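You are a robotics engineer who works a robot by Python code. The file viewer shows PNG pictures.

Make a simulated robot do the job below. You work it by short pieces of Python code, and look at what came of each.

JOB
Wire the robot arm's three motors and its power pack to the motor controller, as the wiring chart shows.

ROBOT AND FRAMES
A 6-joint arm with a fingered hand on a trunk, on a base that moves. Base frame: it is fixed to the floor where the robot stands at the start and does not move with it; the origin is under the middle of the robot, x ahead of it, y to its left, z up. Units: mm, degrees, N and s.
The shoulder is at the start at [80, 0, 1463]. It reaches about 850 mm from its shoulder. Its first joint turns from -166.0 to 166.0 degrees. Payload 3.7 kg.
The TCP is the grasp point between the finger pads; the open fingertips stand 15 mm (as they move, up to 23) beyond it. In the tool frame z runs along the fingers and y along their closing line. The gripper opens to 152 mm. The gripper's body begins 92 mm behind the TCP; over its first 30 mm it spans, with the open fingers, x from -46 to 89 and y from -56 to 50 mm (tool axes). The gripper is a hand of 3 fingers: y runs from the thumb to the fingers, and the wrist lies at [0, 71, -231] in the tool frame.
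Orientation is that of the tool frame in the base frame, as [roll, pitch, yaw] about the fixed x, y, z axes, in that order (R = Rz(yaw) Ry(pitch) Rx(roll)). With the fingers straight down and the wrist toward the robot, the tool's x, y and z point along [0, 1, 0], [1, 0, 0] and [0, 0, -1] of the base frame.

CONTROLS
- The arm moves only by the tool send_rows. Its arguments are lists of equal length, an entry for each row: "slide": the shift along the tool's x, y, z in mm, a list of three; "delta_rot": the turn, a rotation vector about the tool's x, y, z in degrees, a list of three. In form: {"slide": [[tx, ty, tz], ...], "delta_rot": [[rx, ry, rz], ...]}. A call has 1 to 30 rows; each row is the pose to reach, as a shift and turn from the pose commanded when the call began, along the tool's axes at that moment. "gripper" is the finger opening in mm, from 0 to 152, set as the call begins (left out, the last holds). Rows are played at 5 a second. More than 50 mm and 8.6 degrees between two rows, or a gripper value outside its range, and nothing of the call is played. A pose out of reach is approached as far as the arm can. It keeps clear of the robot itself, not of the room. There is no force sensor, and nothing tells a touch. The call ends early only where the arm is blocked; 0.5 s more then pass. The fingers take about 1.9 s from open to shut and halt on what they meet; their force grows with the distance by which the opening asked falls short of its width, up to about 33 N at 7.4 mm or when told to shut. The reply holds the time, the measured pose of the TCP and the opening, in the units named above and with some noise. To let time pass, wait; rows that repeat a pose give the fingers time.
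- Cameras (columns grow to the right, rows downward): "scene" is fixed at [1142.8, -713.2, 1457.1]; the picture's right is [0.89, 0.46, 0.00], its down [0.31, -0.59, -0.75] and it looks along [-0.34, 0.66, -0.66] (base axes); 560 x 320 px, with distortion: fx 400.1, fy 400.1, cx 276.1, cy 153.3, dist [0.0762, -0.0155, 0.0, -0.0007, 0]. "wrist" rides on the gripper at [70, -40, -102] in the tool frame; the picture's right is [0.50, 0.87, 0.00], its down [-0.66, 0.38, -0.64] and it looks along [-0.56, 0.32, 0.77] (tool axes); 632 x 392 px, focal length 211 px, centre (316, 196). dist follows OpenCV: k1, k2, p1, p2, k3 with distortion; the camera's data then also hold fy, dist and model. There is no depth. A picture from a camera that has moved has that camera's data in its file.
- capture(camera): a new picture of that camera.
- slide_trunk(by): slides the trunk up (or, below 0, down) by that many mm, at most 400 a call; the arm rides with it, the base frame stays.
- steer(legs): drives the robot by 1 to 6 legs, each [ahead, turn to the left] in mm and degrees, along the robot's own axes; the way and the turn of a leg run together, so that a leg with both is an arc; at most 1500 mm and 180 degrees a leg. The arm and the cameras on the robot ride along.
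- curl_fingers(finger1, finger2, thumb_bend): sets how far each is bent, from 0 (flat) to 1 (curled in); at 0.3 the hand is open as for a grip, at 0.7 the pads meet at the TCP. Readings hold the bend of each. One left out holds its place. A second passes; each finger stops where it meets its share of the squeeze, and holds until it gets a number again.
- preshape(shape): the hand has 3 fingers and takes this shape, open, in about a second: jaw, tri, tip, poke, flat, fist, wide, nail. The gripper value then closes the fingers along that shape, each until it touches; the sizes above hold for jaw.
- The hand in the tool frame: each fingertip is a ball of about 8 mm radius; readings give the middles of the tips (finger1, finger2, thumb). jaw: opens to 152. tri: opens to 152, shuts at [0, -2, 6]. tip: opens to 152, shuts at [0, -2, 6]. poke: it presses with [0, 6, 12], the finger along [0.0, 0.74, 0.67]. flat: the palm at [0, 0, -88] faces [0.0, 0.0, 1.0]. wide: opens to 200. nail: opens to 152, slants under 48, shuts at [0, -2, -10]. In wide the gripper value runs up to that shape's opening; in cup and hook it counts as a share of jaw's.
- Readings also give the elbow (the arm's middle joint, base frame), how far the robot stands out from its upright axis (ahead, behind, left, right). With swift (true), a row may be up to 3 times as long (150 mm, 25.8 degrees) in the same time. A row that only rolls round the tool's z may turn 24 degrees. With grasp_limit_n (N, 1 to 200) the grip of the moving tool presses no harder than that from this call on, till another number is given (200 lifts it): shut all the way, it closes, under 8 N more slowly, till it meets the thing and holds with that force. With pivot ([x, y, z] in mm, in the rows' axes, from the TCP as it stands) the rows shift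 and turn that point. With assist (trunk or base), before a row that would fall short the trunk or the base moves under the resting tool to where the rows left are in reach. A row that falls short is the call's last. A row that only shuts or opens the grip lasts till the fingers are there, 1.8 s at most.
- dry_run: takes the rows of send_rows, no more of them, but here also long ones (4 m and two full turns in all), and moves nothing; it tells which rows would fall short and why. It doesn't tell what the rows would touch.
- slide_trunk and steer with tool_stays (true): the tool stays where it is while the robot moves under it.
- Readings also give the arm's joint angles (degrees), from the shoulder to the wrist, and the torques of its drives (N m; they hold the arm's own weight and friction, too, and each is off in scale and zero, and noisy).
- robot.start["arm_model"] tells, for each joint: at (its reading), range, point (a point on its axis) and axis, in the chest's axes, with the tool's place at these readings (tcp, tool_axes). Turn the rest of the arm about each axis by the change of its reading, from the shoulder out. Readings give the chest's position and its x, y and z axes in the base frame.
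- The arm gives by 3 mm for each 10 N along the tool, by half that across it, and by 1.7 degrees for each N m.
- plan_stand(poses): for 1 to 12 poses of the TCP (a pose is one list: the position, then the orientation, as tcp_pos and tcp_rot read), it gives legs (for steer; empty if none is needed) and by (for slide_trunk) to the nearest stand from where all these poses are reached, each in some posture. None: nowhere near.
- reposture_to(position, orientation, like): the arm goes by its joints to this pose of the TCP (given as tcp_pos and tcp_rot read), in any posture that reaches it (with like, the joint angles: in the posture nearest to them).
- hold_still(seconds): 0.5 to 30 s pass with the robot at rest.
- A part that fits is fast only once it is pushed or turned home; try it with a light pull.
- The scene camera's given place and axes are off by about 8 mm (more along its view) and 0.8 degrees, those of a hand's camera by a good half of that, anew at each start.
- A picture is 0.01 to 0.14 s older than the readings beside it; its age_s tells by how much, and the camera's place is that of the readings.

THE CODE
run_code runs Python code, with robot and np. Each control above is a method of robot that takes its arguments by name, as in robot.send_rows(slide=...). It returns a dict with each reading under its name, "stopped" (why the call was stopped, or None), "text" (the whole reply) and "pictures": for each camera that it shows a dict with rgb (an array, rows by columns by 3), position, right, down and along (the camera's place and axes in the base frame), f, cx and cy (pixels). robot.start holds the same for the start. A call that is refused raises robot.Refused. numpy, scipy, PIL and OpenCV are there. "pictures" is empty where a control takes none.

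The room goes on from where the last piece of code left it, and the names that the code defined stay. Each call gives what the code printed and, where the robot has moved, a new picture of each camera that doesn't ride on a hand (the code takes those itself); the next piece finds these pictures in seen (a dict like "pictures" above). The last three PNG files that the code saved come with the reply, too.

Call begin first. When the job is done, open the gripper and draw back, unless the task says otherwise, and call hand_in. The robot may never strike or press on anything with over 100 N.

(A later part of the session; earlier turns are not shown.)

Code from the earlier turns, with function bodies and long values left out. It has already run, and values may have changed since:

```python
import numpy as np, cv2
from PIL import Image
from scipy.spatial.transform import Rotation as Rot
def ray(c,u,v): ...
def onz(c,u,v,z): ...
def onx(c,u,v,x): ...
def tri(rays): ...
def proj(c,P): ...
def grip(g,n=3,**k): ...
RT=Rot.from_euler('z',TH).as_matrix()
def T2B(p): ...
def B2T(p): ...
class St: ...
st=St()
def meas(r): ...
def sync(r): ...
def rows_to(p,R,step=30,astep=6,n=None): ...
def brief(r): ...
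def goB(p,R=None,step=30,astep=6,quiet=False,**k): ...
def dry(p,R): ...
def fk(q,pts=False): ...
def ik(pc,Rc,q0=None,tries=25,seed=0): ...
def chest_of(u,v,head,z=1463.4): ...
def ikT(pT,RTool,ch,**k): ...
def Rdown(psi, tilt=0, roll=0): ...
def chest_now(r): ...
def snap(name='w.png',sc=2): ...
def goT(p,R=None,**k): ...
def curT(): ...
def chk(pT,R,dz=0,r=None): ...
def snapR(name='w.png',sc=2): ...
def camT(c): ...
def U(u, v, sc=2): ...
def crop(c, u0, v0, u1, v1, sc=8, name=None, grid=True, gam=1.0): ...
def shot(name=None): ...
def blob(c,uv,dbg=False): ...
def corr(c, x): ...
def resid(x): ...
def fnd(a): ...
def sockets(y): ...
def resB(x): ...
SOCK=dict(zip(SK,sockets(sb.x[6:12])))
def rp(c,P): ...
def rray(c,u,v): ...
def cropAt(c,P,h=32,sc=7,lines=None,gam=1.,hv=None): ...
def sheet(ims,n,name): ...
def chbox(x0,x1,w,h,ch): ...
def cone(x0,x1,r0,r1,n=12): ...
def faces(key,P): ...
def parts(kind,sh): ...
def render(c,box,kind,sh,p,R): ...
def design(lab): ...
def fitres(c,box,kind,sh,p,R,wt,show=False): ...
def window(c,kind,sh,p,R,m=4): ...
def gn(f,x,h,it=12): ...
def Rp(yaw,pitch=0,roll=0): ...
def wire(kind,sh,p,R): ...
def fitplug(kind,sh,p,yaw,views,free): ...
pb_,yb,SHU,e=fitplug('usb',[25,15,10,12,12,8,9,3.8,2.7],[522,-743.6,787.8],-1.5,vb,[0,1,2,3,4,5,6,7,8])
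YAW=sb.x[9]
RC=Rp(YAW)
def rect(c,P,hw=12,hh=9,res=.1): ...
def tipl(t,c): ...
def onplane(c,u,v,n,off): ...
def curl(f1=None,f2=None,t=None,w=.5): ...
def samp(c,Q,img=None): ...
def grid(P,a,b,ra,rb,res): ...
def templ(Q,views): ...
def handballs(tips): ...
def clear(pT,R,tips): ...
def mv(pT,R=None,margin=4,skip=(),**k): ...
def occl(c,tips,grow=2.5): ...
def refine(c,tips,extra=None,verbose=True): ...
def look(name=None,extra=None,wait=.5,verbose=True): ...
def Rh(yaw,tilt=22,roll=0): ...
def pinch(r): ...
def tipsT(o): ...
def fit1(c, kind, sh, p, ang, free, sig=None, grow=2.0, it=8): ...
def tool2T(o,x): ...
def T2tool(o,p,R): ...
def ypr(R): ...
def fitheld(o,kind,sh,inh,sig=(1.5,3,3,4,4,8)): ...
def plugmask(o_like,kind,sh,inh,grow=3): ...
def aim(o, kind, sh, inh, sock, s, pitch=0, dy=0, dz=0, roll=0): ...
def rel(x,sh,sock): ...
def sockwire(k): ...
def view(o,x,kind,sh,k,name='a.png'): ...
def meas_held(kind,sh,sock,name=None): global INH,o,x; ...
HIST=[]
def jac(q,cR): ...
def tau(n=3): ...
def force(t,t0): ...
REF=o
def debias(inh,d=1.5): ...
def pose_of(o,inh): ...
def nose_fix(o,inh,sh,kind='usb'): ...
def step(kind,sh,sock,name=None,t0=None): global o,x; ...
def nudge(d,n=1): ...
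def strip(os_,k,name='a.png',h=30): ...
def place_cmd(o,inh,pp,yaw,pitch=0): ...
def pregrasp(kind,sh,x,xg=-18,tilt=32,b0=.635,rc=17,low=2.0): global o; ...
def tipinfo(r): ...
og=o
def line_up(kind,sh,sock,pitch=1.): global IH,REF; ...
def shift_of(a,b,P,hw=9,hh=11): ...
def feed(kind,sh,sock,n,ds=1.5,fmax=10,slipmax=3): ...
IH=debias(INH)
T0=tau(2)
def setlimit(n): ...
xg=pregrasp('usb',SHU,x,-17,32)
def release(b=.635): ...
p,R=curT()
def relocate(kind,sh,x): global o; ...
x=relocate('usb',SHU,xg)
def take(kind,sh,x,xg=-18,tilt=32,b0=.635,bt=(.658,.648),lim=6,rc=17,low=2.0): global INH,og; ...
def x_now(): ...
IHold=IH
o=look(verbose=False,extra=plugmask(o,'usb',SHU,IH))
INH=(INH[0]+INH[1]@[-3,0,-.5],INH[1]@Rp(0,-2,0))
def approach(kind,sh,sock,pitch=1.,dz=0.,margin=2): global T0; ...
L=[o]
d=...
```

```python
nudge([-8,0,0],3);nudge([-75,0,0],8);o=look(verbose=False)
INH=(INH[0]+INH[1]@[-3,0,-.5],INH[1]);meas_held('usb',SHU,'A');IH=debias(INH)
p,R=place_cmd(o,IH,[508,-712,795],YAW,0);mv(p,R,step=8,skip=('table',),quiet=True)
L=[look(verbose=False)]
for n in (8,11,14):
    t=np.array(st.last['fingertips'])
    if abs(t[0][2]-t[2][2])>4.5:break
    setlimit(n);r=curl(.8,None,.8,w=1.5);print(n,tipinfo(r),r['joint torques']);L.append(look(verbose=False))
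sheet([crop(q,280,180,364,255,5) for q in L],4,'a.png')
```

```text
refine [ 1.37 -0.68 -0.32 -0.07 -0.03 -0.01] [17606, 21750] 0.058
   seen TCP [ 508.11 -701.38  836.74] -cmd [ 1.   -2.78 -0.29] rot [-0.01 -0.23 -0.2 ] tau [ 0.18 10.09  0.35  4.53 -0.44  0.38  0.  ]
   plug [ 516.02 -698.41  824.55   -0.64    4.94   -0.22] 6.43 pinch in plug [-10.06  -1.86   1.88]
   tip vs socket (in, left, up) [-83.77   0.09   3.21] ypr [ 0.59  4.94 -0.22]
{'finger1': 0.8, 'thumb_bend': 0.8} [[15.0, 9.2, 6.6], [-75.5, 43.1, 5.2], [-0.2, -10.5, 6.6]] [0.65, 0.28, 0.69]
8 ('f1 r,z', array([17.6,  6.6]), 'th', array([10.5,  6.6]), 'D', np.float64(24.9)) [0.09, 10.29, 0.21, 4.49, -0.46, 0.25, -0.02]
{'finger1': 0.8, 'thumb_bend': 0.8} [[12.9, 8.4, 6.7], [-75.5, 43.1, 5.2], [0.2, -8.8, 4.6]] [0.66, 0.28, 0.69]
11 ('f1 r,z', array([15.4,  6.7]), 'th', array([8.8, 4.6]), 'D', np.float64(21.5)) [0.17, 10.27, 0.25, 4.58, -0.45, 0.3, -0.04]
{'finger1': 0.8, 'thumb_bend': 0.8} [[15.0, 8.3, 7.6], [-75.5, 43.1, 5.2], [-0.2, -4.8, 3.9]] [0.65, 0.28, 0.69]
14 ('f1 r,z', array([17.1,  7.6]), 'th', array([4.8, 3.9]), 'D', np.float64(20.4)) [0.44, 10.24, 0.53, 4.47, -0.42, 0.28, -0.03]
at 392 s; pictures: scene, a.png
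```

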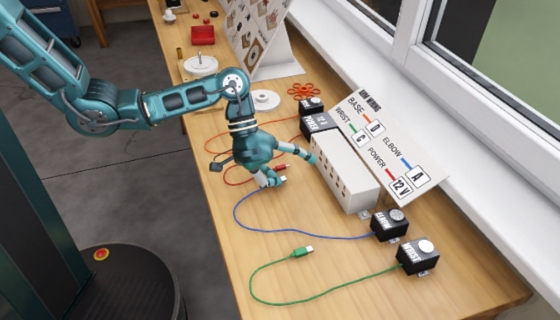

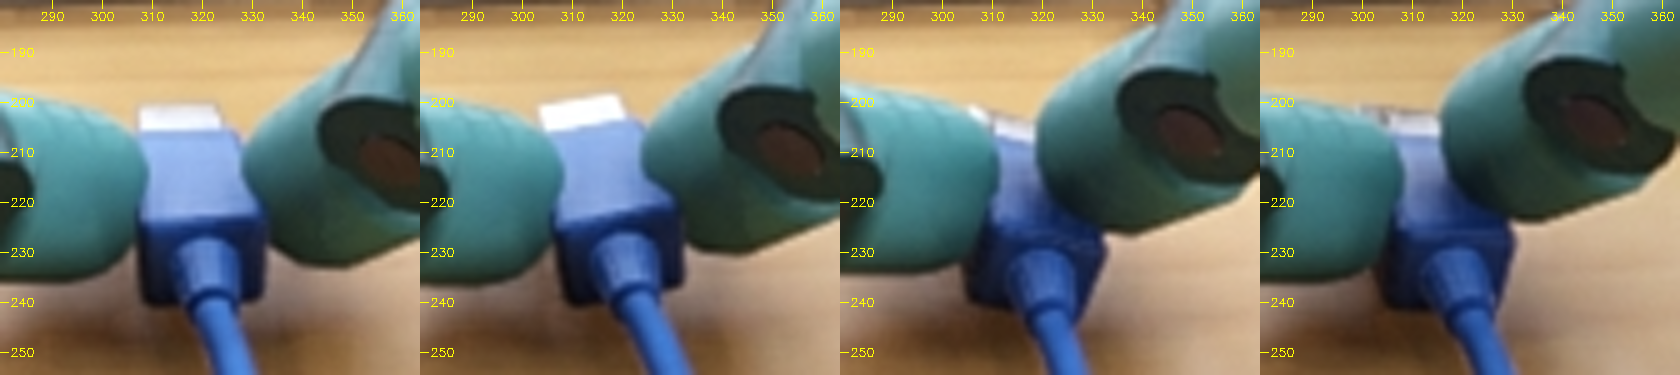

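```python
p,R=curT();mv(p+[0,0,-3],skip=('table',),quiet=True,step=2)
setlimit(6);release(.63);p,R=curT();mv(p+[-3,0,14],step=4,skip=('table',),quiet=True);mv(p+[-8,0,18],Rh(3,32),step=4,skip=('table',),quiet=True)
x=relocate('usb',SHU,np.array([506,-710,787.9,5,0,0]))
sheet([cropAt(o,x[:3]+[-10,0,0],42,5,wire('usb',SHU,x[:3],Rp(*x[3:])),hv=40)],1,'a.png')
```

```text
{'thumb_bend': 0.63} [[16.2, 9.0, 7.2], [-75.5, 43.1, 5.2], [0.1, -9.9, 3.0]] [0.64, 0.28, 0.67]
{'finger1': 0.63} [[18.7, 10.7, 5.9], [-75.5, 43.1, 5.2], [0.6, -20.9, 6.4]] [0.63, 0.28, 0.63]
  plug [ 510.09 -709.77  787.9     5.27    0.      0.  ] 8.0
at 398 s; pictures: scene, a.png
```

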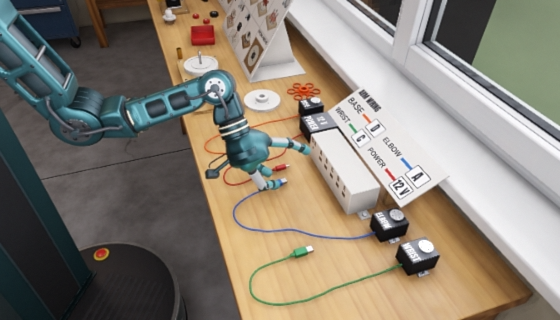

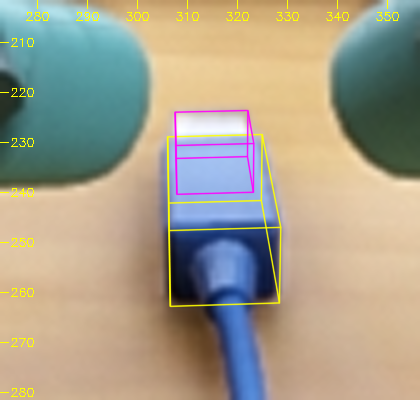

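```python
xg=pregrasp('usb',SHU,x,-32,32,b0=.655,rc=11.5,low=3.);og=o
print((tipsT(o)[[0,2]]-xg[:3])@Rp(xg[3]))
curl(.675,None,.675);p,R=curT();t0=tau(2);mv(p+[0,0,-1.5],skip=('table',),quiet=True);print(force(tau(2),t0));o1=look(verbose=False);print((tipsT(o1)[[0,2]]-xg[:3])@Rp(xg[3]))
setlimit(6);r=curl(.8,None,.8,w=1.5);print(tipinfo(r),force(tau(2),t0));o2=look(verbose=False);print((tipsT(o2)[[0,2]]-xg[:3])@Rp(xg[3]))
p,R=curT();mv(p+[0,0,6],skip=('table',),quiet=True,step=2);o=look(verbose=False);print(tipinfo(st.last))
sheet([crop(q,280,175,364,250,5) for q in(og,o1,o2,o)],4,'a.png')
```

```text
{'finger1': 0.655, 'thumb_bend': 0.66} [[15.4, 9.5, 6.1], [-75.5, 43.1, 5.2], [0.0, -15.9, 6.5]] [0.65, 0.28, 0.66]
  plug [ 510.1  -709.17  787.9     6.15    0.      0.  ] 6.5
  plug [ 510.75 -709.14  787.9     6.71    0.      0.  ] 6.6
  F [-0.01 -0.09  0.  ] tips [[-34.26  16.63   3.61]
 [-33.59 -13.07   3.62]]
[[-34.26  16.63   3.61]
 [-33.59 -13.07   3.62]]
{'finger1': 0.675, 'thumb_bend': 0.675} [[12.6, 7.4, 6.4], [-75.5, 43.1, 5.2], [-0.7, -14.0, 5.8]] [0.67, 0.28, 0.67]
[-0.14 -0.36  3.54]
[[-32.71  13.58   2.62]
 [-31.63 -11.14   3.06]]
{'finger1': 0.8, 'thumb_bend': 0.8} [[8.1, 4.8, 4.7], [-75.5, 43.1, 5.2], [-0.1, -6.5, 4.0]] [0.7, 0.28, 0.68]
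('f1 r,z', array([9.4, 4.7]), 'th', array([6.5, 4. ]), 'D', np.float64(14.0)) [-0.49  0.44  1.33]
[[-31.85   9.21   5.13]
 [-31.04  -4.68   6.5 ]]
('f1 r,z', array([8.5, 3.9]), 'th', array([6.5, 4. ]), 'D', np.float64(12.5))
at 416 s; pictures: scene, a.png
```

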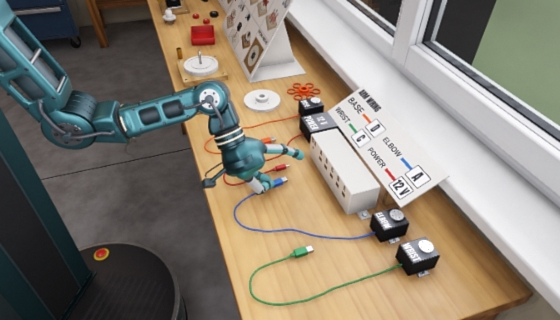

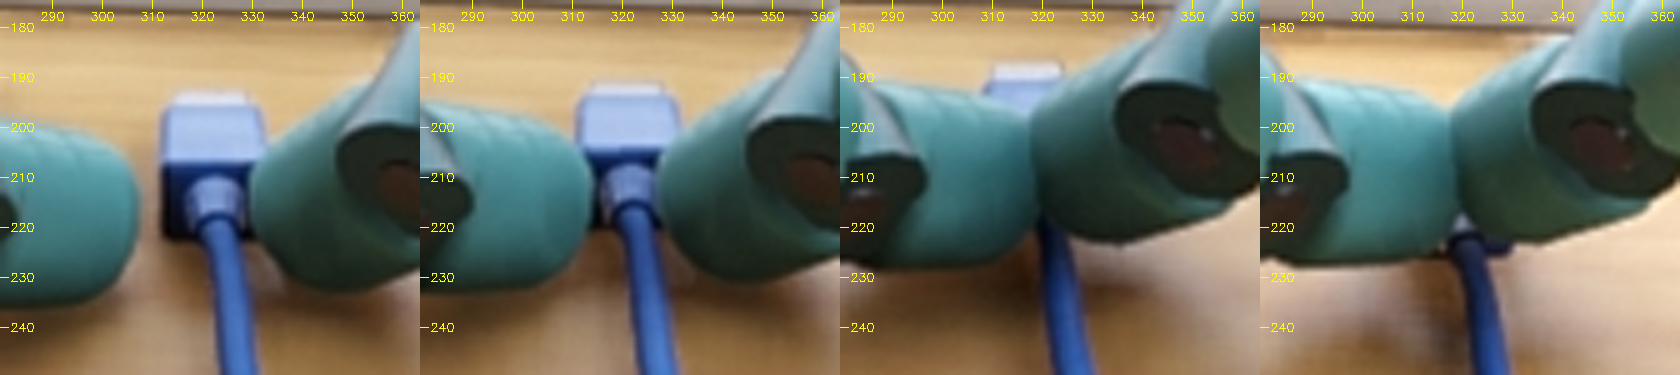

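```python
curl(.635,None,.635);p,R=curT();mv(p+[4,0,10],skip=('table',),quiet=True,step=4)
x=relocate('usb',SHU,xg+[4,0,0,0,0,0])
def take(kind,sh,x,xg=-18,tilt=32,b0=.635,bt=(.658,.648),lims=(6,8),rc=17,low=2.0,sock='A'):
    global INH,og
    xg=pregrasp(kind,sh,x,xg,tilt,b0=b0,rc=rc,low=low);og=o
    INH=T2tool(o,xg[:3],Rp(xg[3]))
    curl(bt[0],None,bt[1]);p,R=curT();mv(p+[0,0,-1],skip=('table',),quiet=True)
    for lim in lims:
        setlimit(lim);r=curl(.8,None,.8,w=1.5);print(lim,tipinfo(r))
    p,R=curT();mv(p+[0,0,12],skip=('table',),quiet=True,step=4);mv(p+[0,0,40],quiet=True,step=8)
    meas_held(kind,sh,sock);meas_held(kind,sh,sock);print(tipinfo(st.last))
    sheet([crop(og,280,170,364,250,6),cropAt(o,x_now()[:3]+[-10,0,0],42,6,wire(kind,sh,*tool2T(o,INH)),hv=40)],2,'a.png')
take('usb',SHU,x,xg=-19,bt=(.665,.64),lims=(8,))
```

```text
{'finger1': 0.635, 'thumb_bend': 0.635} [[18.8, 11.2, 6.2], [-75.5, 43.1, 5.2], [0.1, -21.2, 5.6]] [0.63, 0.28, 0.63]
  plug [ 512.67 -705.99  787.9     8.69    0.      0.  ] 7.6
{'finger1': 0.635, 'thumb_bend': 0.64} [[18.8, 11.2, 6.2], [-75.5, 43.1, 5.2], [-0.3, -20.1, 6.0]] [0.63, 0.28, 0.64]
  plug [ 512.71 -706.22  787.9     8.24    0.      0.  ] 8.2
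  plug [ 512.8  -706.1   787.9     8.29    0.      0.  ] 7.7
  F [ 0.22 -0.18  2.67] tips [[-21.47  19.33   3.4 ]
 [-20.86 -17.1    4.36]]
{'finger1': 0.665, 'thumb_bend': 0.64} [[14.0, 8.4, 5.8], [-75.5, 43.1, 5.2], [0.5, -18.2, 7.3]] [0.66, 0.28, 0.65]
{'finger1': 0.8, 'thumb_bend': 0.8} [[12.1, 6.5, 4.7], [-75.5, 43.1, 5.2], [0.0, -17.8, 6.4]] [0.68, 0.28, 0.66]
8 ('f1 r,z', array([13.7,  4.7]), 'th', array([17.8,  6.4]), 'D', np.float64(27.2))
   refine [-0.02  0.55  0.13 -0.02 -0.02  0.03] [17528, 20207] 0.049
   seen TCP [ 497.37 -707.45  840.1 ] -cmd [-0.33 -1.87 -2.06] rot [-0.04  0.14  0.11] tau [ 0.14  9.21  0.28  4.67 -0.33  0.46  0.  ]
   plug [ 511.46 -705.93  828.33    8.27    0.08   11.33] 7.15 pinch in plug [-18.1   -1.19   3.34]
   tip vs socket (in, left, up) [-88.28  -5.78   6.04] ypr [ 9.5   0.08 11.33]
   refine [-0.02  0.45  0.14 -0.03 -0.01  0.04] [17520, 20206] 0.049
   seen TCP [ 497.36 -707.44  840.02] -cmd [-0.35 -1.86 -2.14] rot [-0.03  0.13  0.11] tau [ 0.2   9.35  0.46  4.71 -0.31  0.45 -0.04]
   plug [ 511.49 -705.91  828.25    8.31    0.1    11.27] 7.11 pinch in plug [-18.15  -1.17   3.34]
   tip vs socket (in, left, up) [-88.25  -5.76   5.96] ypr [ 9.54  0.1  11.27]
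('f1 r,z', array([13.6,  4.5]), 'th', array([18.8,  6.2]), 'D', np.float64(28.4))
at 435 s; pictures: scene, a.png
```

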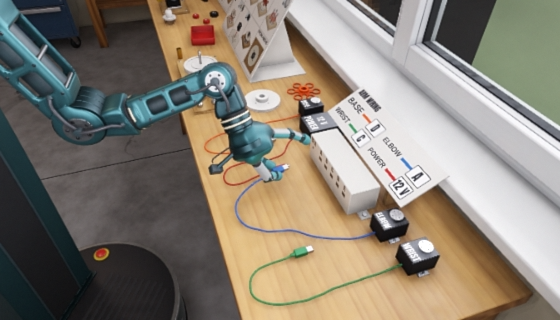

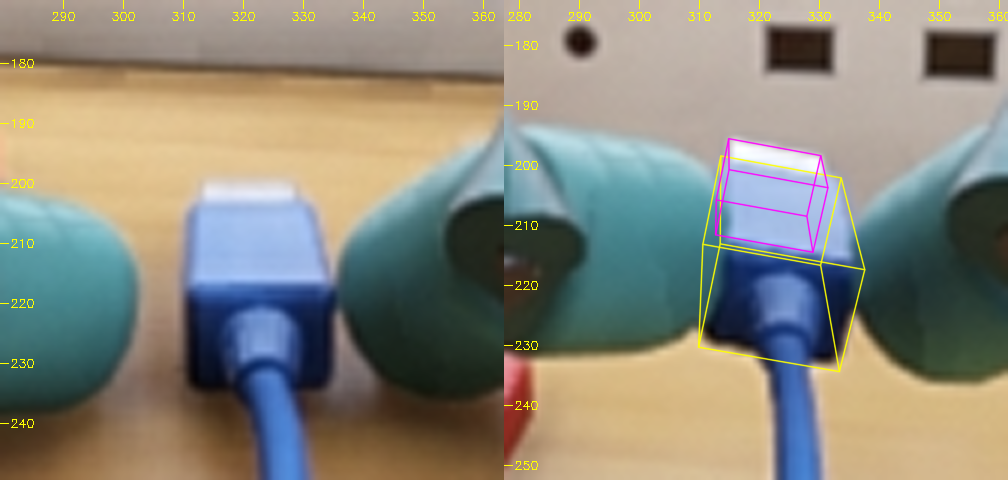

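```python
p,R=curT();mv(p+[0,0,-30],skip=('table',),quiet=True,step=8)
setlimit(8);r=curl(.8,None,.8,w=1.5);print(tipinfo(r))
mv(p,quiet=True,step=8);INH=(INH[0],INH[1]@Rp(2,0,-8))
meas_held('usb',SHU,'A');meas_held('usb',SHU,'A');print(tipinfo(st.last))
sheet([cropAt(o,x_now()[:3]+[-10,0,0],42,6,wire('usb',SHU,*tool2T(o,INH)),hv=40)],1,'a.png')
```

```text
{'finger1': 0.8, 'thumb_bend': 0.8} [[12.0, 6.2, 5.0], [-75.5, 43.1, 5.2], [0.3, -16.8, 6.9]] [0.67, 0.28, 0.66]
('f1 r,z', array([13.5,  5. ]), 'th', array([16.8,  6.9]), 'D', np.float64(25.9))
   refine [ 1.02  0.3   0.85  0.01  0.02 -0.02] [16850, 19863] 0.049
   seen TCP [ 497.94 -708.4   840.39] -cmd [ 0.24 -2.81 -1.77] rot [-0.07  0.16  0.18] tau [ 0.1   9.31  0.43  4.57 -0.31  0.5  -0.01]
   plug [ 511.44 -705.82  828.98    9.81   -0.17    4.89] 5.69 pinch in plug [-17.42  -1.49   2.24]
   tip vs socket (in, left, up) [-88.35  -5.38   6.63] ypr [11.04 -0.17  4.89]
   refine [0.95 0.25 0.8  0.01 0.02 0.  ] [16934, 19865] 0.05
   seen TCP [ 497.82 -708.39  840.25] -cmd [ 0.11 -2.81 -1.92] rot [-0.04  0.17  0.17] tau [ 0.24  9.21  0.34  4.4  -0.31  0.44 -0.01]
   plug [ 511.03 -705.82  828.98    9.83   -0.13    5.47] 5.64 pinch in plug [-17.13  -1.51   2.12]
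   tip vs socket (in, left, up) [-88.77  -5.38   6.64] ypr [11.06 -0.13  5.47]
('f1 r,z', array([13.5,  5. ]), 'th', array([16.8,  6.9]), 'D', np.float64(25.9))
at 441 s; pictures: scene, a.png
```

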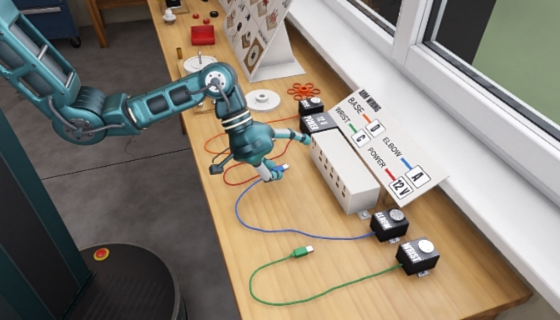

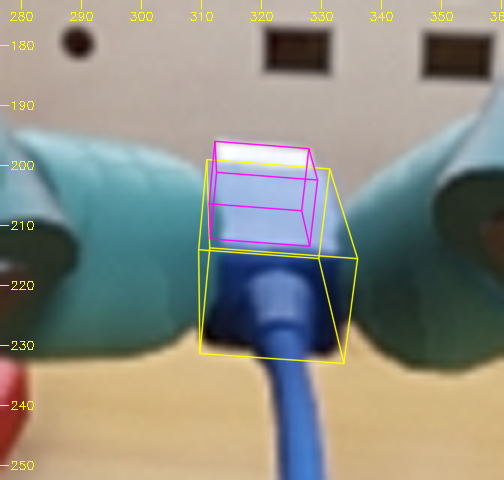

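```python
def gap(q,k='A'):
    a=rect(q,SOCK[k],11,9,.05);g=(a[...,0]/255)**1.0*255;pr=g[:,150:290].mean(1);zs=np.arange(9,-9,-.05)
    i=np.argmin(np.where((zs<5.2)&(zs>2),pr,999));up=pr[i-45:i-35].mean();dn=pr[i+30:i+40].max()
    lev=np.where(np.arange(len(pr))<i,up,dn);w_=np.clip((lev-pr)/(lev-18),0,1)[i-35:i+35]
    return w_.sum()*.05,zs[i]
for i,q in enumerate(HIST):
    d=q['d']
    if -6<d[0]<8:
        sl=(q['position'][2]-826)/(SOCK['A'][0]-q['position'][0])
        print(i,d,'pred %.2f'%(0.4-d[2]-min(d[0],0)*sl),'meas',np.round(gap(q),2))
```

```text
2 [-3.8   0.68 -0.1 ] pred 2.13 meas [1.95 3.4 ]
3 [-2.46  0.33 -0.5 ] pred 1.96 meas [1.7  3.55]
4 [-0.96 -0.03  0.1 ] pred 0.72 meas [0.69 4.2 ]
5 [ 0.79 -0.59  0.09] pred 0.31 meas [0.9 4.2]
6 [ 2.41 -0.27  0.36] pred 0.04 meas [0.86 4.3 ]
7 [4.51 0.04 0.9 ] pred -0.50 meas [0.74 4.35]
8 [5.52 0.33 0.82] pred -0.42 meas [0.83 4.3 ]
9 [7.79 0.6  0.61] pred -0.21 meas [0.88 4.35]
11 [ 6.91 -0.27  0.23] pred 0.17 meas [1.31 3.95]
13 [-5.16 -0.49  0.5 ] pred 1.80 meas [1.7 3.6]
14 [-1.95 -0.02 -0.69] pred 1.80 meas [1.7  3.55]
15 [-0.65  0.64  0.18] pred 0.47 meas [0.76 4.15]
16 [0.98 0.11 0.16] pred 0.24 meas [0.73 4.15]
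17 [2.47 0.43 0.48] pred -0.08 meas [0.61 4.3 ]
18 [ 3.34 -0.24  0.81] pred -0.41 meas [0.58 4.4 ]
19 [5.35 0.13 0.43] pred -0.03 meas [0.65 4.15]
20 [7.29 0.52 0.6 ] pred -0.20 meas [0.65 4.25]
21 [7.64 0.24 0.84] pred -0.44 meas [0.6  4.25]
24 [-4.55  0.52 -0.42] pred 2.32 meas [2.48 3.25]
25 [-2.88 -0.56  0.62] pred 0.76 meas [1.4  4.05]
26 [-2.26 -0.88  0.78] pred 0.38 meas [1.1  4.15]
27 [-0.42 -0.61  0.9 ] pred -0.36 meas [0.6  4.75]
28 [-1.17 -0.22  0.64] pred 0.16 meas [1.03 4.2 ]
29 [-2.39 -0.8  -0.52] pred 1.71 meas [2.01 3.5 ]
30 [-3.21 -0.47  0.38] pred 1.10 meas [1.63 3.75]
33 [-3.91  0.55  0.64] pred 1.09 meas [0.97 4.1 ]
34 [-2.95  0.26  0.49] pred 0.92 meas [0.88 4.25]
35 [-2.   -0.02  0.4 ] pred 0.69 meas [0.92 4.4 ]
36 [-0.97 -0.26  0.26] pred 0.47 meas [1.01 4.2 ]
37 [-0.26  0.37 -0.68] pred 1.16 meas [0.99 4.05]
38 [ 0.5   0.08 -0.51] pred 0.91 meas [1.  4.3]
39 [ 2.38 -0.5  -0.58] pred 0.98 meas [0.72 4.3 ]
at 441 s; pictures: none, as the robot has not moved
```

```python
line_up('usb',SHU,'A',pitch=0.5);d=approach('usb',SHU,'A',pitch=.5,dz=.4);L=[]
def feed(kind,sh,sock,n,ds=1.5,fmax=10,slipmax=2,dz=.4,g=.4):
    L=[];d=o['d']
    for i in range(n):
        nudge([ds,-g*d[1],-g*(d[2]-dz)]);d=step(kind,sh,sock,t0=T0);L.append(o)
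        s_=shift_of(REF,o,IH[0]+IH[1]@[-sh[0],0,1.5]);print('    shift',s_,'gap',np.round(gap(o,sock)[0],2))
        if np.linalg.norm(force(o['tau'],T0))>fmax or np.linalg.norm(s_)>slipmax:break
    return L
L=feed('usb',SHU,'A',9);strip(L[-8:],'A',h=24)
```

```text
refine [ 0.09 -0.51 -0.51 -0.07 -0.07  0.02] [13399, 20299] 0.054
   seen TCP [ 527.8  -697.75  836.  ] -cmd [-0.28 -2.71 -1.22] rot [-0.2  -0.02  0.02] tau [ 0.18 10.66  0.58  4.67 -0.52  0.36 -0.03]
   plug [ 541.54 -698.88  824.89   -1.22    0.92   -0.52] 5.46 pinch in plug [-17.28  -1.5    2.25]
   tip vs socket (in, left, up) [-58.2    0.05   2.76] ypr [ 0.01  0.92 -0.52]
   refine [ 0.02 -0.51 -0.48 -0.06 -0.07  0.05] [13432, 20271] 0.058
   seen TCP [ 527.9  -697.71  835.8 ] -cmd [-0.17 -2.67 -1.42] rot [-0.17 -0.02  0.03] tau [ 0.06 10.63  0.18  4.57 -0.52  0.35  0.  ]
   plug [ 541.6  -698.67  824.74   -0.97    0.91    0.37] 5.74 pinch in plug [-17.25  -1.56   2.21]
   tip vs socket (in, left, up) [-58.15   0.31   2.61] ypr [0.26 0.91 0.37]
   nose edges L,R,T [[-0.18, 8.08], [-0.36, 6.6], [0.16, 6.24]]
{}
tip(in,left,up) [-14.63   0.04   0.46] ypr [-0.02  0.46  0.16] seen-cmd [-0.8  -2.64 -1.34] F None tips [ 12.    6.2   5.    0.3 -16.8   6.9]
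tip(in,left,up) [-6.43  0.09  0.63] ypr [-0.05  0.44  0.18] seen-cmd [-0.23 -2.55 -1.11] F None tips [ 12.    6.2   5.    0.3 -16.8   6.9]
tip(in,left,up) [-4.3  -0.41  0.54] ypr [-0.04  0.42  0.2 ] seen-cmd [-0.53 -2.97 -0.96] F [0.05 0.03 0.15] tips [ 12.    6.2   5.    0.3 -16.8   6.9]
tip(in,left,up) [-3.03  0.25  0.4 ] ypr [-0.02  0.44  0.21] seen-cmd [-0.75 -2.48 -1.05] F [ 0.25 -0.27 -0.49] tips [ 12.    6.2   5.    0.3 -16.8   6.9]
    shift [0. 0.] gap 1.03
tip(in,left,up) [-1.31 -0.25  0.4 ] ypr [-0.01  0.43  0.21] seen-cmd [-0.54 -2.89 -1.05] F [-0.61 -0.05 -0.31] tips [ 12.    6.2   5.    0.3 -16.8   6.9]
    shift [0. 0.] gap 0.68
tip(in,left,up) [0.16 0.13 0.74] ypr [-0.04  0.39  0.22] seen-cmd [-0.55 -2.6  -0.69] F [-2.13 -0.07 -0.23] tips [ 12.    6.2   5.    0.3 -16.8   6.9]
    shift [0.  0.2] gap 0.69
tip(in,left,up) [1.06 0.4  0.06] ypr [-0.07  0.33  0.21] seen-cmd [-1.14 -2.25 -1.21] F [-3.15 -0.14 -0.1 ] tips [ 12.    6.2   5.    0.3 -16.8   6.9]
    shift [0.  0.4] gap 0.67
tip(in,left,up) [ 1.51 -0.14  0.48] ypr [-0.05  0.3   0.23] seen-cmd [-2.19 -2.62 -0.91] F [-3.41  0.02 -0.4 ] tips [ 12.    6.2   5.    0.3 -16.8   6.9]
    shift [0.  0.2] gap 0.73
tip(in,left,up) [3.83 0.7  1.1 ] ypr [-0.1   0.35  0.21] seen-cmd [-1.37 -1.82 -0.28] F [-2.96 -0.57 -0.56] tips [ 12.    6.2   5.    0.3 -16.8   6.9]
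    shift [-0.2  0.2] gap 0.77
tip(in,left,up) [4.02 0.12 0.49] ypr [-0.1   0.28  0.23] seen-cmd [-2.67 -2.1  -0.57] F [-3.94  0.08  0.  ] tips [ 12.    6.2   5.    0.3 -16.8   6.9]
    shift [0.  0.4] gap 0.73
tip(in,left,up) [ 5.3  -0.04 -0.32] ypr [-0.09  0.22  0.22] seen-cmd [-2.87 -2.21 -1.32] F [-5.66  0.48  0.28] tips [ 12.    6.2   5.    0.3 -16.8   6.9]
    shift [0.  0.8] gap 0.97
tip(in,left,up) [ 8.82 -0.08  0.17] ypr [-0.09  0.31  0.27] seen-cmd [-0.87 -2.33 -1.16] F [-2.93  0.44 -0.63] tips [ 11.1   6.1   4.9  -0.8 -16.1   5.9]
    shift [1.  1.2] gap 0.68
at 464 s; pictures: scene, b.png, a.png
```

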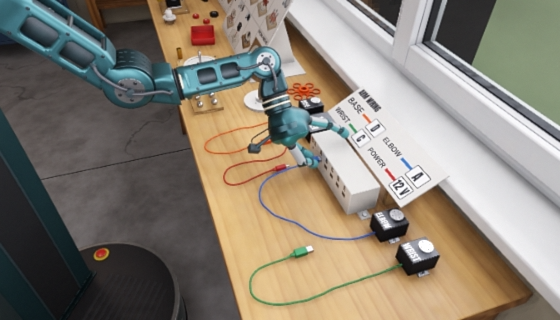

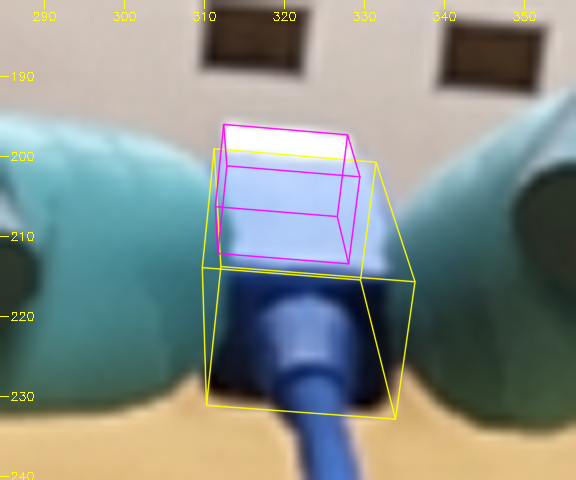

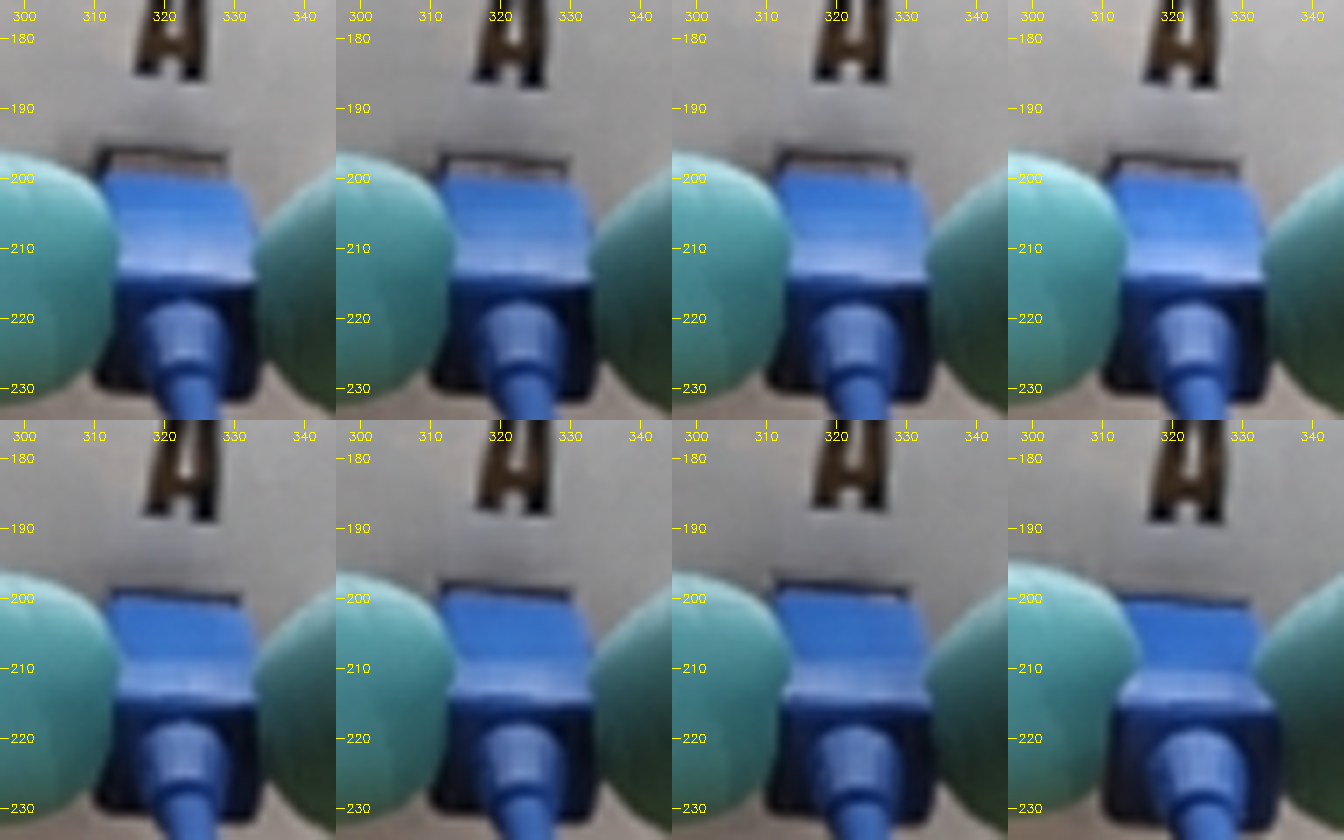

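```python
L=feed('usb',SHU,'A',3,slipmax=3.5,g=.2);strip(L,'A',h=24)
s=robot.capture(camera='scene')['pictures']['scene']['rgb']
Image.fromarray(s[130:190,270:350]).resize((800,600),Image.BICUBIC).save('s.png')
```

```text
tip(in,left,up) [9.22 0.19 0.17] ypr [-0.08  0.26  0.25] seen-cmd [-1.96 -2.04 -1.18] F [-4.02 -0.14 -0.64] tips [ 11.1   6.1   4.9  -0.8 -16.1   5.9]
    shift [1.  1.6] gap 0.7
tip(in,left,up) [11.63  0.35  0.77] ypr [-0.04  0.31  0.25] seen-cmd [-1.05 -1.88 -0.65] F [-3.63 -0.09 -0.61] tips [ 11.1   6.1   4.9  -0.8 -16.1   5.9]
    shift [1.6 3. ] gap 0.1
tip(in,left,up) [12.22  0.05  0.6 ] ypr [-0.04  0.29  0.27] seen-cmd [-1.96 -2.09 -0.74] F [-3.95  0.54 -0.35] tips [ 11.1   6.1   4.9  -0.8 -16.1   5.9]
    shift [2.  3.4] gap 0.13
at 468 s; pictures: scene, a.png, s.png
```

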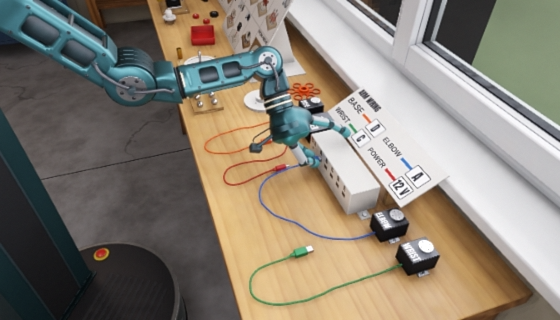

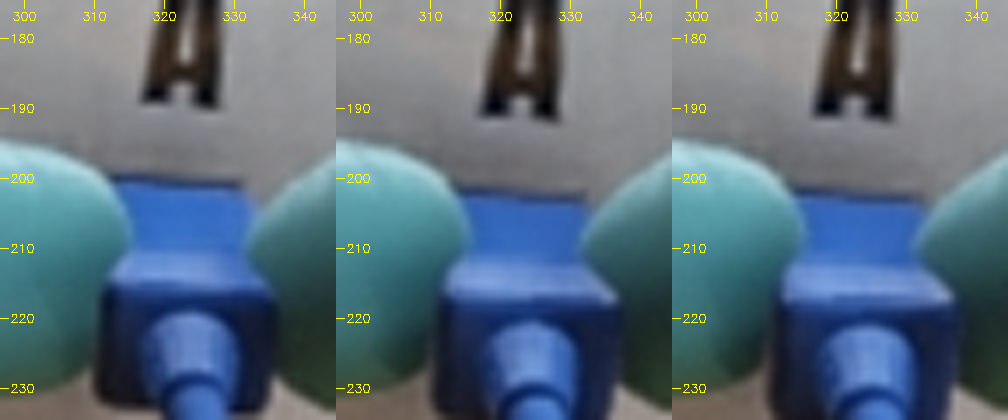

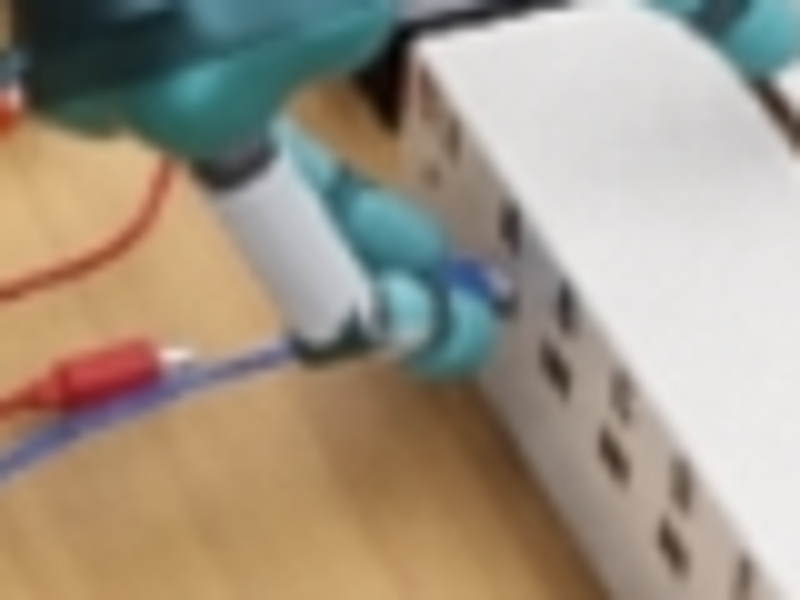

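```python
nudge([-1.5,0,0]);setlimit(6)
release(.635);o1=look(verbose=False);print(tipinfo(st.last))
nudge([-14,0,10],4);o2=look(verbose=False)
p,R=curT();mv(p+[-35,0,12],quiet=True,step=10)
mv([505,-745,845],Rh(12,12),quiet=True,step=15);o=look('w.png',verbose=False)
xa=np.r_[SOCK['A']-3*RC[:,0],YAW,0,0]
sheet([crop(o1,290,180,354,244,7),crop(o2,290,180,354,244,7),cropAt(o,SOCK['A']+[-12,0,0],32,7),cropAt(o,SOCK['A']+[-12,0,0],32,7,wire('usb',SHU,SOCK['A'],RC)[:6])],4,'a.png')
```

```text
{'thumb_bend': 0.635} [[11.2, 7.1, 6.1], [-75.5, 43.1, 5.2], [-0.4, -21.9, 5.7]] [0.68, 0.28, 0.63]
{'finger1': 0.635} [[18.9, 10.8, 6.2], [-75.5, 43.1, 5.2], [-0.4, -21.9, 5.7]] [0.63, 0.28, 0.63]
('f1 r,z', array([21.8,  6.2]), 'th', array([21.9,  5.7]), 'D', np.float64(38.0))
at 478 s; pictures: scene, w.png, a.png
```

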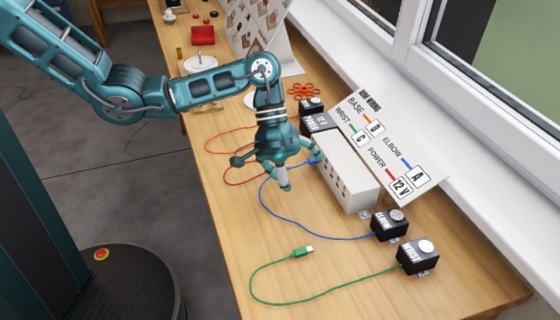

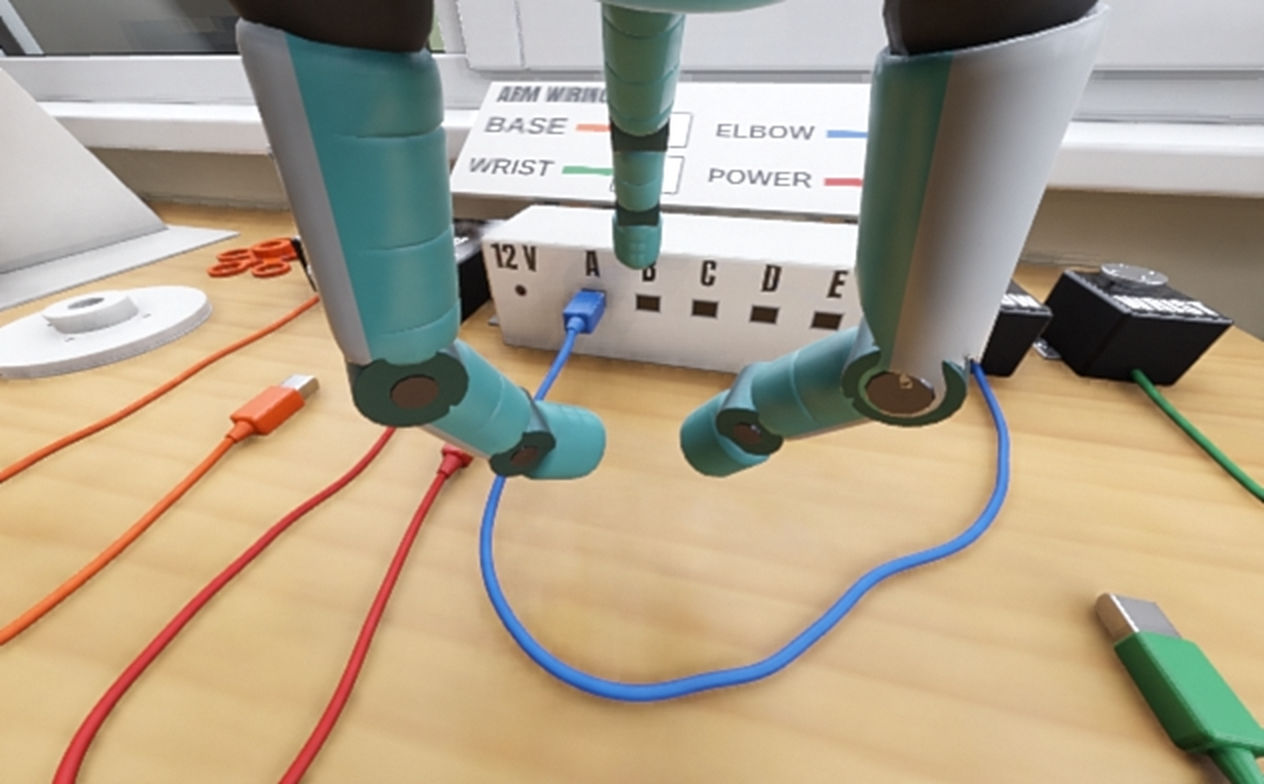

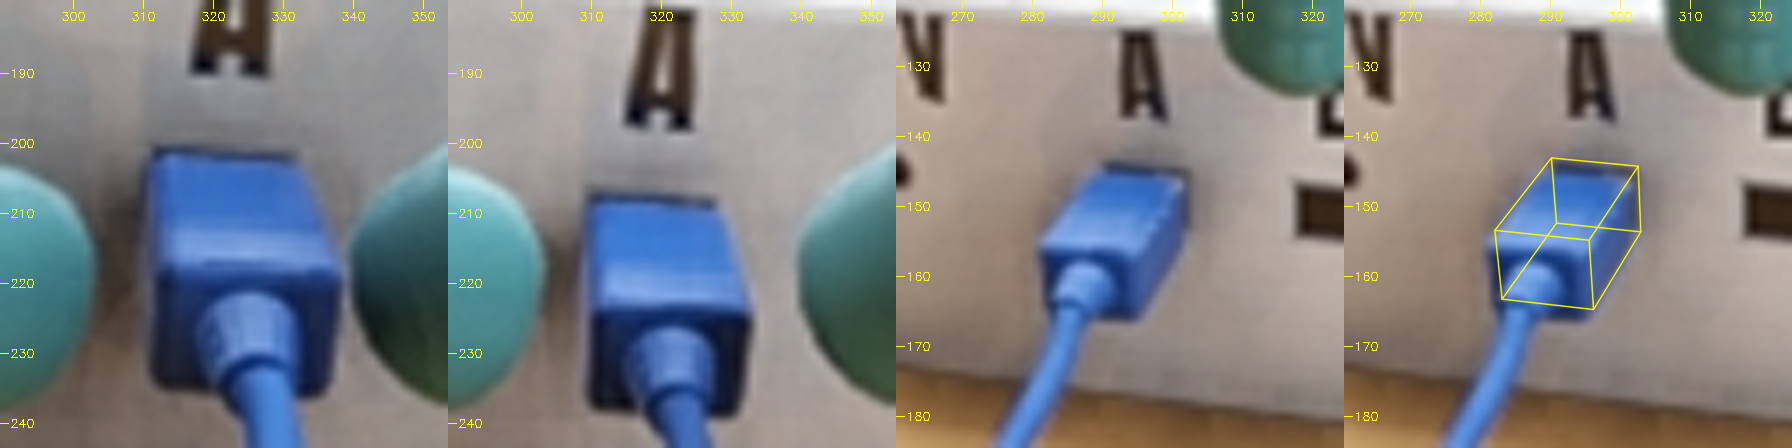

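```python
def gaptoface(o,kind,sh,sock,s0=2):
    x,e=fit1(o,kind,sh,SOCK[sock]-s0*RC[:,0],[YAW,0,0],[0],grow=1.);return SOCK[sock][0]-x[0],e
def pushhome(sock,fmax=11,up=5.,bend=.695,start=43,tilt=30,dy=0,stop=26,yaw=0):
    global o,T0
    R=Rh(YAW+yaw,tilt);tgt=lambda s,z:SOCK[sock]+RC@[-s,dy,z]
    off=o['p']-o['cmd'][0]
    mv(tgt(start+8,up+14)-R@pinch(9)-off,R,quiet=True,step=12)
    r=curl(bend,None,bend);o=look(verbose=False)
    def mid(): return RC.T@(tipsT(o)[[0,2]].mean(0)-SOCK[sock])
    nudge(np.array([-start,dy,up])-mid(),4);o=look(verbose=False);nudge(np.array([-start+3,dy,up])-mid(),2)
    T0=tau(3);o=look(verbose=False,wait=0);t0=o['tips'].copy()
    for i in range(22):
        m=mid();F=force(tau(2),T0);print('  tips',m,'F',F,'D %.1f'%np.linalg.norm(o['tips'][0]-o['tips'][2]))
        if F[0]<-fmax or m[0]>-stop or np.linalg.norm(F[1:])>6:break
        nudge([1.5,-.3*(m[1]-dy),-.3*(m[2]-up)]);o=look(verbose=False)
    return o
print(gaptoface(o,'usb',SHU,'A'))
op=pushhome('A')
nudge([-12,0,0],4);nudge([-12,0,14],3);curl(.6,None,.6)
mv([505,-745,845],Rh(12,12),quiet=True,step=15);o=look(verbose=False);print(gaptoface(o,'usb',SHU,'A',0))
sheet([crop(op,290,170,354,234,7),cropAt(o,SOCK['A']+[-12,0,0],32,7),cropAt(o,SOCK['A']+[-12,0,0],32,7,wire('usb',SHU,SOCK['A'],RC)[:6])],3,'a.png')
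```

```text
(np.float64(5.535389605978025), np.float64(7.009083958986256))
{'finger1': 0.695, 'thumb_bend': 0.695} [[9.2, 4.8, 5.8], [-75.5, 43.1, 5.2], [-0.3, -9.6, 6.0]] [0.69, 0.28, 0.69]
  tips [-39.82  -0.58   4.76] F [ 0.08  0.02 -0.2 ] D 17.3
  tips [-38.55  -0.58   4.53] F [-0.12  0.2   0.16] D 17.3
  tips [-36.76  -0.73   4.18] F [-1.65 -0.02 -0.82] D 17.2
  tips [-36.34  -0.83   4.7 ] F [-3.77 -0.07  0.91] D 17.8
  tips [-34.53   0.61   5.37] F [-5.52 -0.05  0.6 ] D 19.5
  tips [-35.83  -0.32   5.87] F [-6.65  0.46  0.72] D 16.7
  tips [-35.11  -1.1    5.28] F [-8.09  0.7   0.8 ] D 18.8
  tips [-34.51  -0.67   5.13] F [-9.84  0.41  0.97] D 18.8
!! time_s: 502.2
tcp_pos: [904.5, -60.6, 833.8]
tcp_rot: [164.5, 25.2, -168.0]
finger_gap: 4.0
shape: fingers
bend: [0.69, 0.28, 0.69]
fingertips: [[8.8, 5.1, 6.1], [-75.5, 43.1, 5.2], [0.1, -11.6, 6.2]]
joint angles: [-26.1, 32.7, 0.0, 66.0, -33.2, -88.8, -59.0]
joint torques: [-0.99, 17.49, 0.46, 5.89, -0.07, 2.49, 0.78]
elbow: [602.7, -243.9, 1045.5]
joints allow a turn about the tool's z of: [250.0, -100.0]
trunk travel left (down, up): [-673.0, 167.0]
robot x, y, heading: [361.0, -397.2, 13.6]
stands out: [691.0, 268.0, 304.0, 304.0]
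chest position: [357.1, -400.7, 1314.4]
chest axes: [[0.9717, 0.2362, 0.0017], [-0.2362, 0.9717, 0.0009], [-0.0014, -0.0013, 1.0]]
  tips [-34.46  -0.62   4.85] F [-10.04   0.38   1.1 ] D 18.8
  tips [-33.15  -0.4    4.47] F [-10.23  -0.29   1.33] D 18.3
  tips [-32.38  -0.49   3.87] F [-12.54  -0.08   2.15] D 18.3
{'finger1': 0.6, 'thumb_bend': 0.6} [[15.8, 8.8, 6.3], [-75.5, 43.1, 5.2], [0.0, -24.8, 5.8]] [0.65, 0.28, 0.61]
(np.float64(1.8592354711698817), np.float64(8.906112864408257))
at 514 s; pictures: scene, a.png
```

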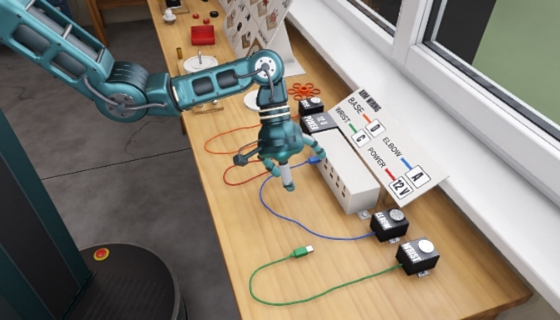

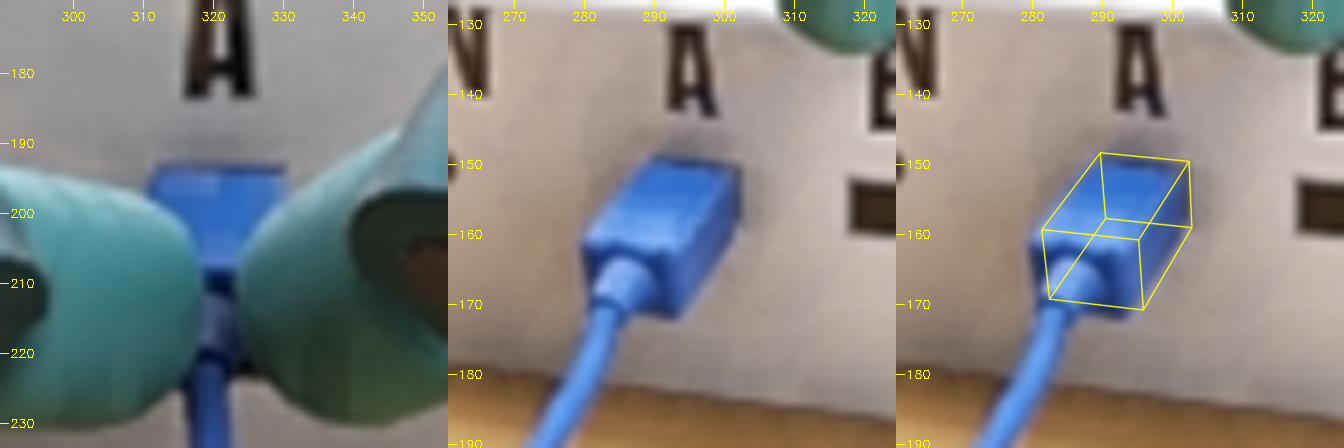

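```python
def goB(p,R=None,step=30,astep=6,quiet=False,**k):
    if R is None:R=st.R
    p=np.array(p,float)
    while True:
        s,d=rows_to(p,R,step,astep);last=len(s)<=30;s,d=s[:30],d[:30]
        r=robot.send_rows(slide=s,delta_rot=d,**k)
        st.p=st.p+st.R@np.array(s[-1]); st.R=st.R@Rot.from_rotvec(d[-1],degrees=True).as_matrix(); st.last=r
        if r['stopped'] or 'out of reach' in r['text']:
            sync(r);raise RuntimeError(r['text'])
        lag=np.linalg.norm(meas(r)[0]-st.p)
        if lag>22: raise RuntimeError('lag %.0f'%lag)
        if last:break
    if not quiet: brief(r)
    return r
st.p=T2B(o['p']);st.R=RT@o['R'];o=look(verbose=True)
def pushhome(sock,fmax=11,up=4.5,bend=.7,start=43,tilt=30,dy=0,stop=26,yaw=0,ds=2):
    global o,T0
    R=Rh(YAW+yaw,tilt);tgt=lambda s,z:SOCK[sock]+RC@[-s,dy,z]
    off=o['p']-o['cmd'][0]
    mv(tgt(start+8,up+14)-R@pinch(9)-off,R,quiet=True,step=12)
    r=curl(bend,None,bend);o=look(verbose=False)
    def mid(): return RC.T@(tipsT(o)[[0,2]].mean(0)-SOCK[sock])
    nudge(np.array([-start,dy,up])-mid(),4);o=look(verbose=False);nudge(np.array([-start+3,dy,up])-mid(),2)
    T0=tau(3);o=look(verbose=False,wait=0);tot=0
    for i in range(22):
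        m=mid();F=force(tau(2),T0);print('  tips',np.round(m,1),'tcp %.2f'%(RC[:,0]@(o['p']-SOCK[sock])),'F',np.round(F,1))
        if F[0]<-fmax or m[0]>-stop or np.linalg.norm(F[1:])>7:break
        nudge([ds,-.3*(m[1]-dy),-.3*(m[2]-up)]);o=look(verbose=False);tot+=ds
    op=o;nudge([-tot-2,0,0],6);nudge([-8,0,14],3);o=look(verbose=False)
    return op
op=pushhome('A',fmax=19,start=41)
curl(.6,None,.6);mv([505,-745,845],Rh(12,12),quiet=True,step=15);o=look(verbose=False);print(gaptoface(o,'usb',SHU,'A',0))
s=robot.capture(camera='scene')['pictures']['scene']['rgb']
sheet([crop(op,290,170,354,234,7),cropAt(o,SOCK['A']+[-12,0,0],32,7),cv2.resize(s[144:176,298:330],(448,448),interpolation=cv2.INTER_CUBIC)],3,'a.png')
```

```text
refine [ 0.14 -0.45 -0.09  0.07  0.03 -0.01] [24337, 19033] 0.089
   seen TCP [ 512.77 -745.49  844.14] -cmd [ 0.    0.13 -0.12] rot [-0.   -0.01 -0.01] tau [ 0.3  12.85  0.45  4.4  -0.41  0.24 -0.06]
{'finger1': 0.7, 'thumb_bend': 0.7} [[16.4, 8.7, 7.7], [-75.5, 43.1, 5.2], [-0.2, -8.2, 6.6]] [0.64, 0.28, 0.7]
  tips [-38.8  -0.1   4.8] tcp -38.11 F [-0.1 -0.1  0.1]
  tips [-36.3  -0.5   4.4] tcp -35.65 F [-0.1  0.   0.4]
  tips [-34.1  -1.1   5.3] tcp -33.97 F [-1.3 -0.2 -0.2]
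  tips [-33.8   0.2   6.2] tcp -33.21 F [-3.7 -0.4  0.6]
  tips [-33.5  -0.1   5.5] tcp -32.76 F [-5.1  0.6  0.6]
  tips [-32.4   0.6   5.1] tcp -32.65 F [-8.8 -0.3  2.1]
  tips [-32.5   0.7   4.7] tcp -32.29 F [-10.5   0.1   3.5]
  tips [-30.7  -0.1   4.4] tcp -30.70 F [-10.6  -0.4   2.8]
  tips [-30.8  -0.3   5. ] tcp -29.71 F [-13.3   0.1   3.1]
  tips [-30.1  -0.5   5.1] tcp -29.61 F [-16.5  -0.4   3.9]
  tips [-29.8  -0.7   5.3] tcp -29.28 F [-19.5   0.1   4.4]
{'finger1': 0.6, 'thumb_bend': 0.6} [[15.3, 8.6, 6.0], [-75.5, 43.1, 5.2], [0.3, -18.9, 5.1]] [0.65, 0.28, 0.63]
(np.float64(2.0225554702128647), np.float64(6.691841786195163))
at 550 s; pictures: scene, a.png
```

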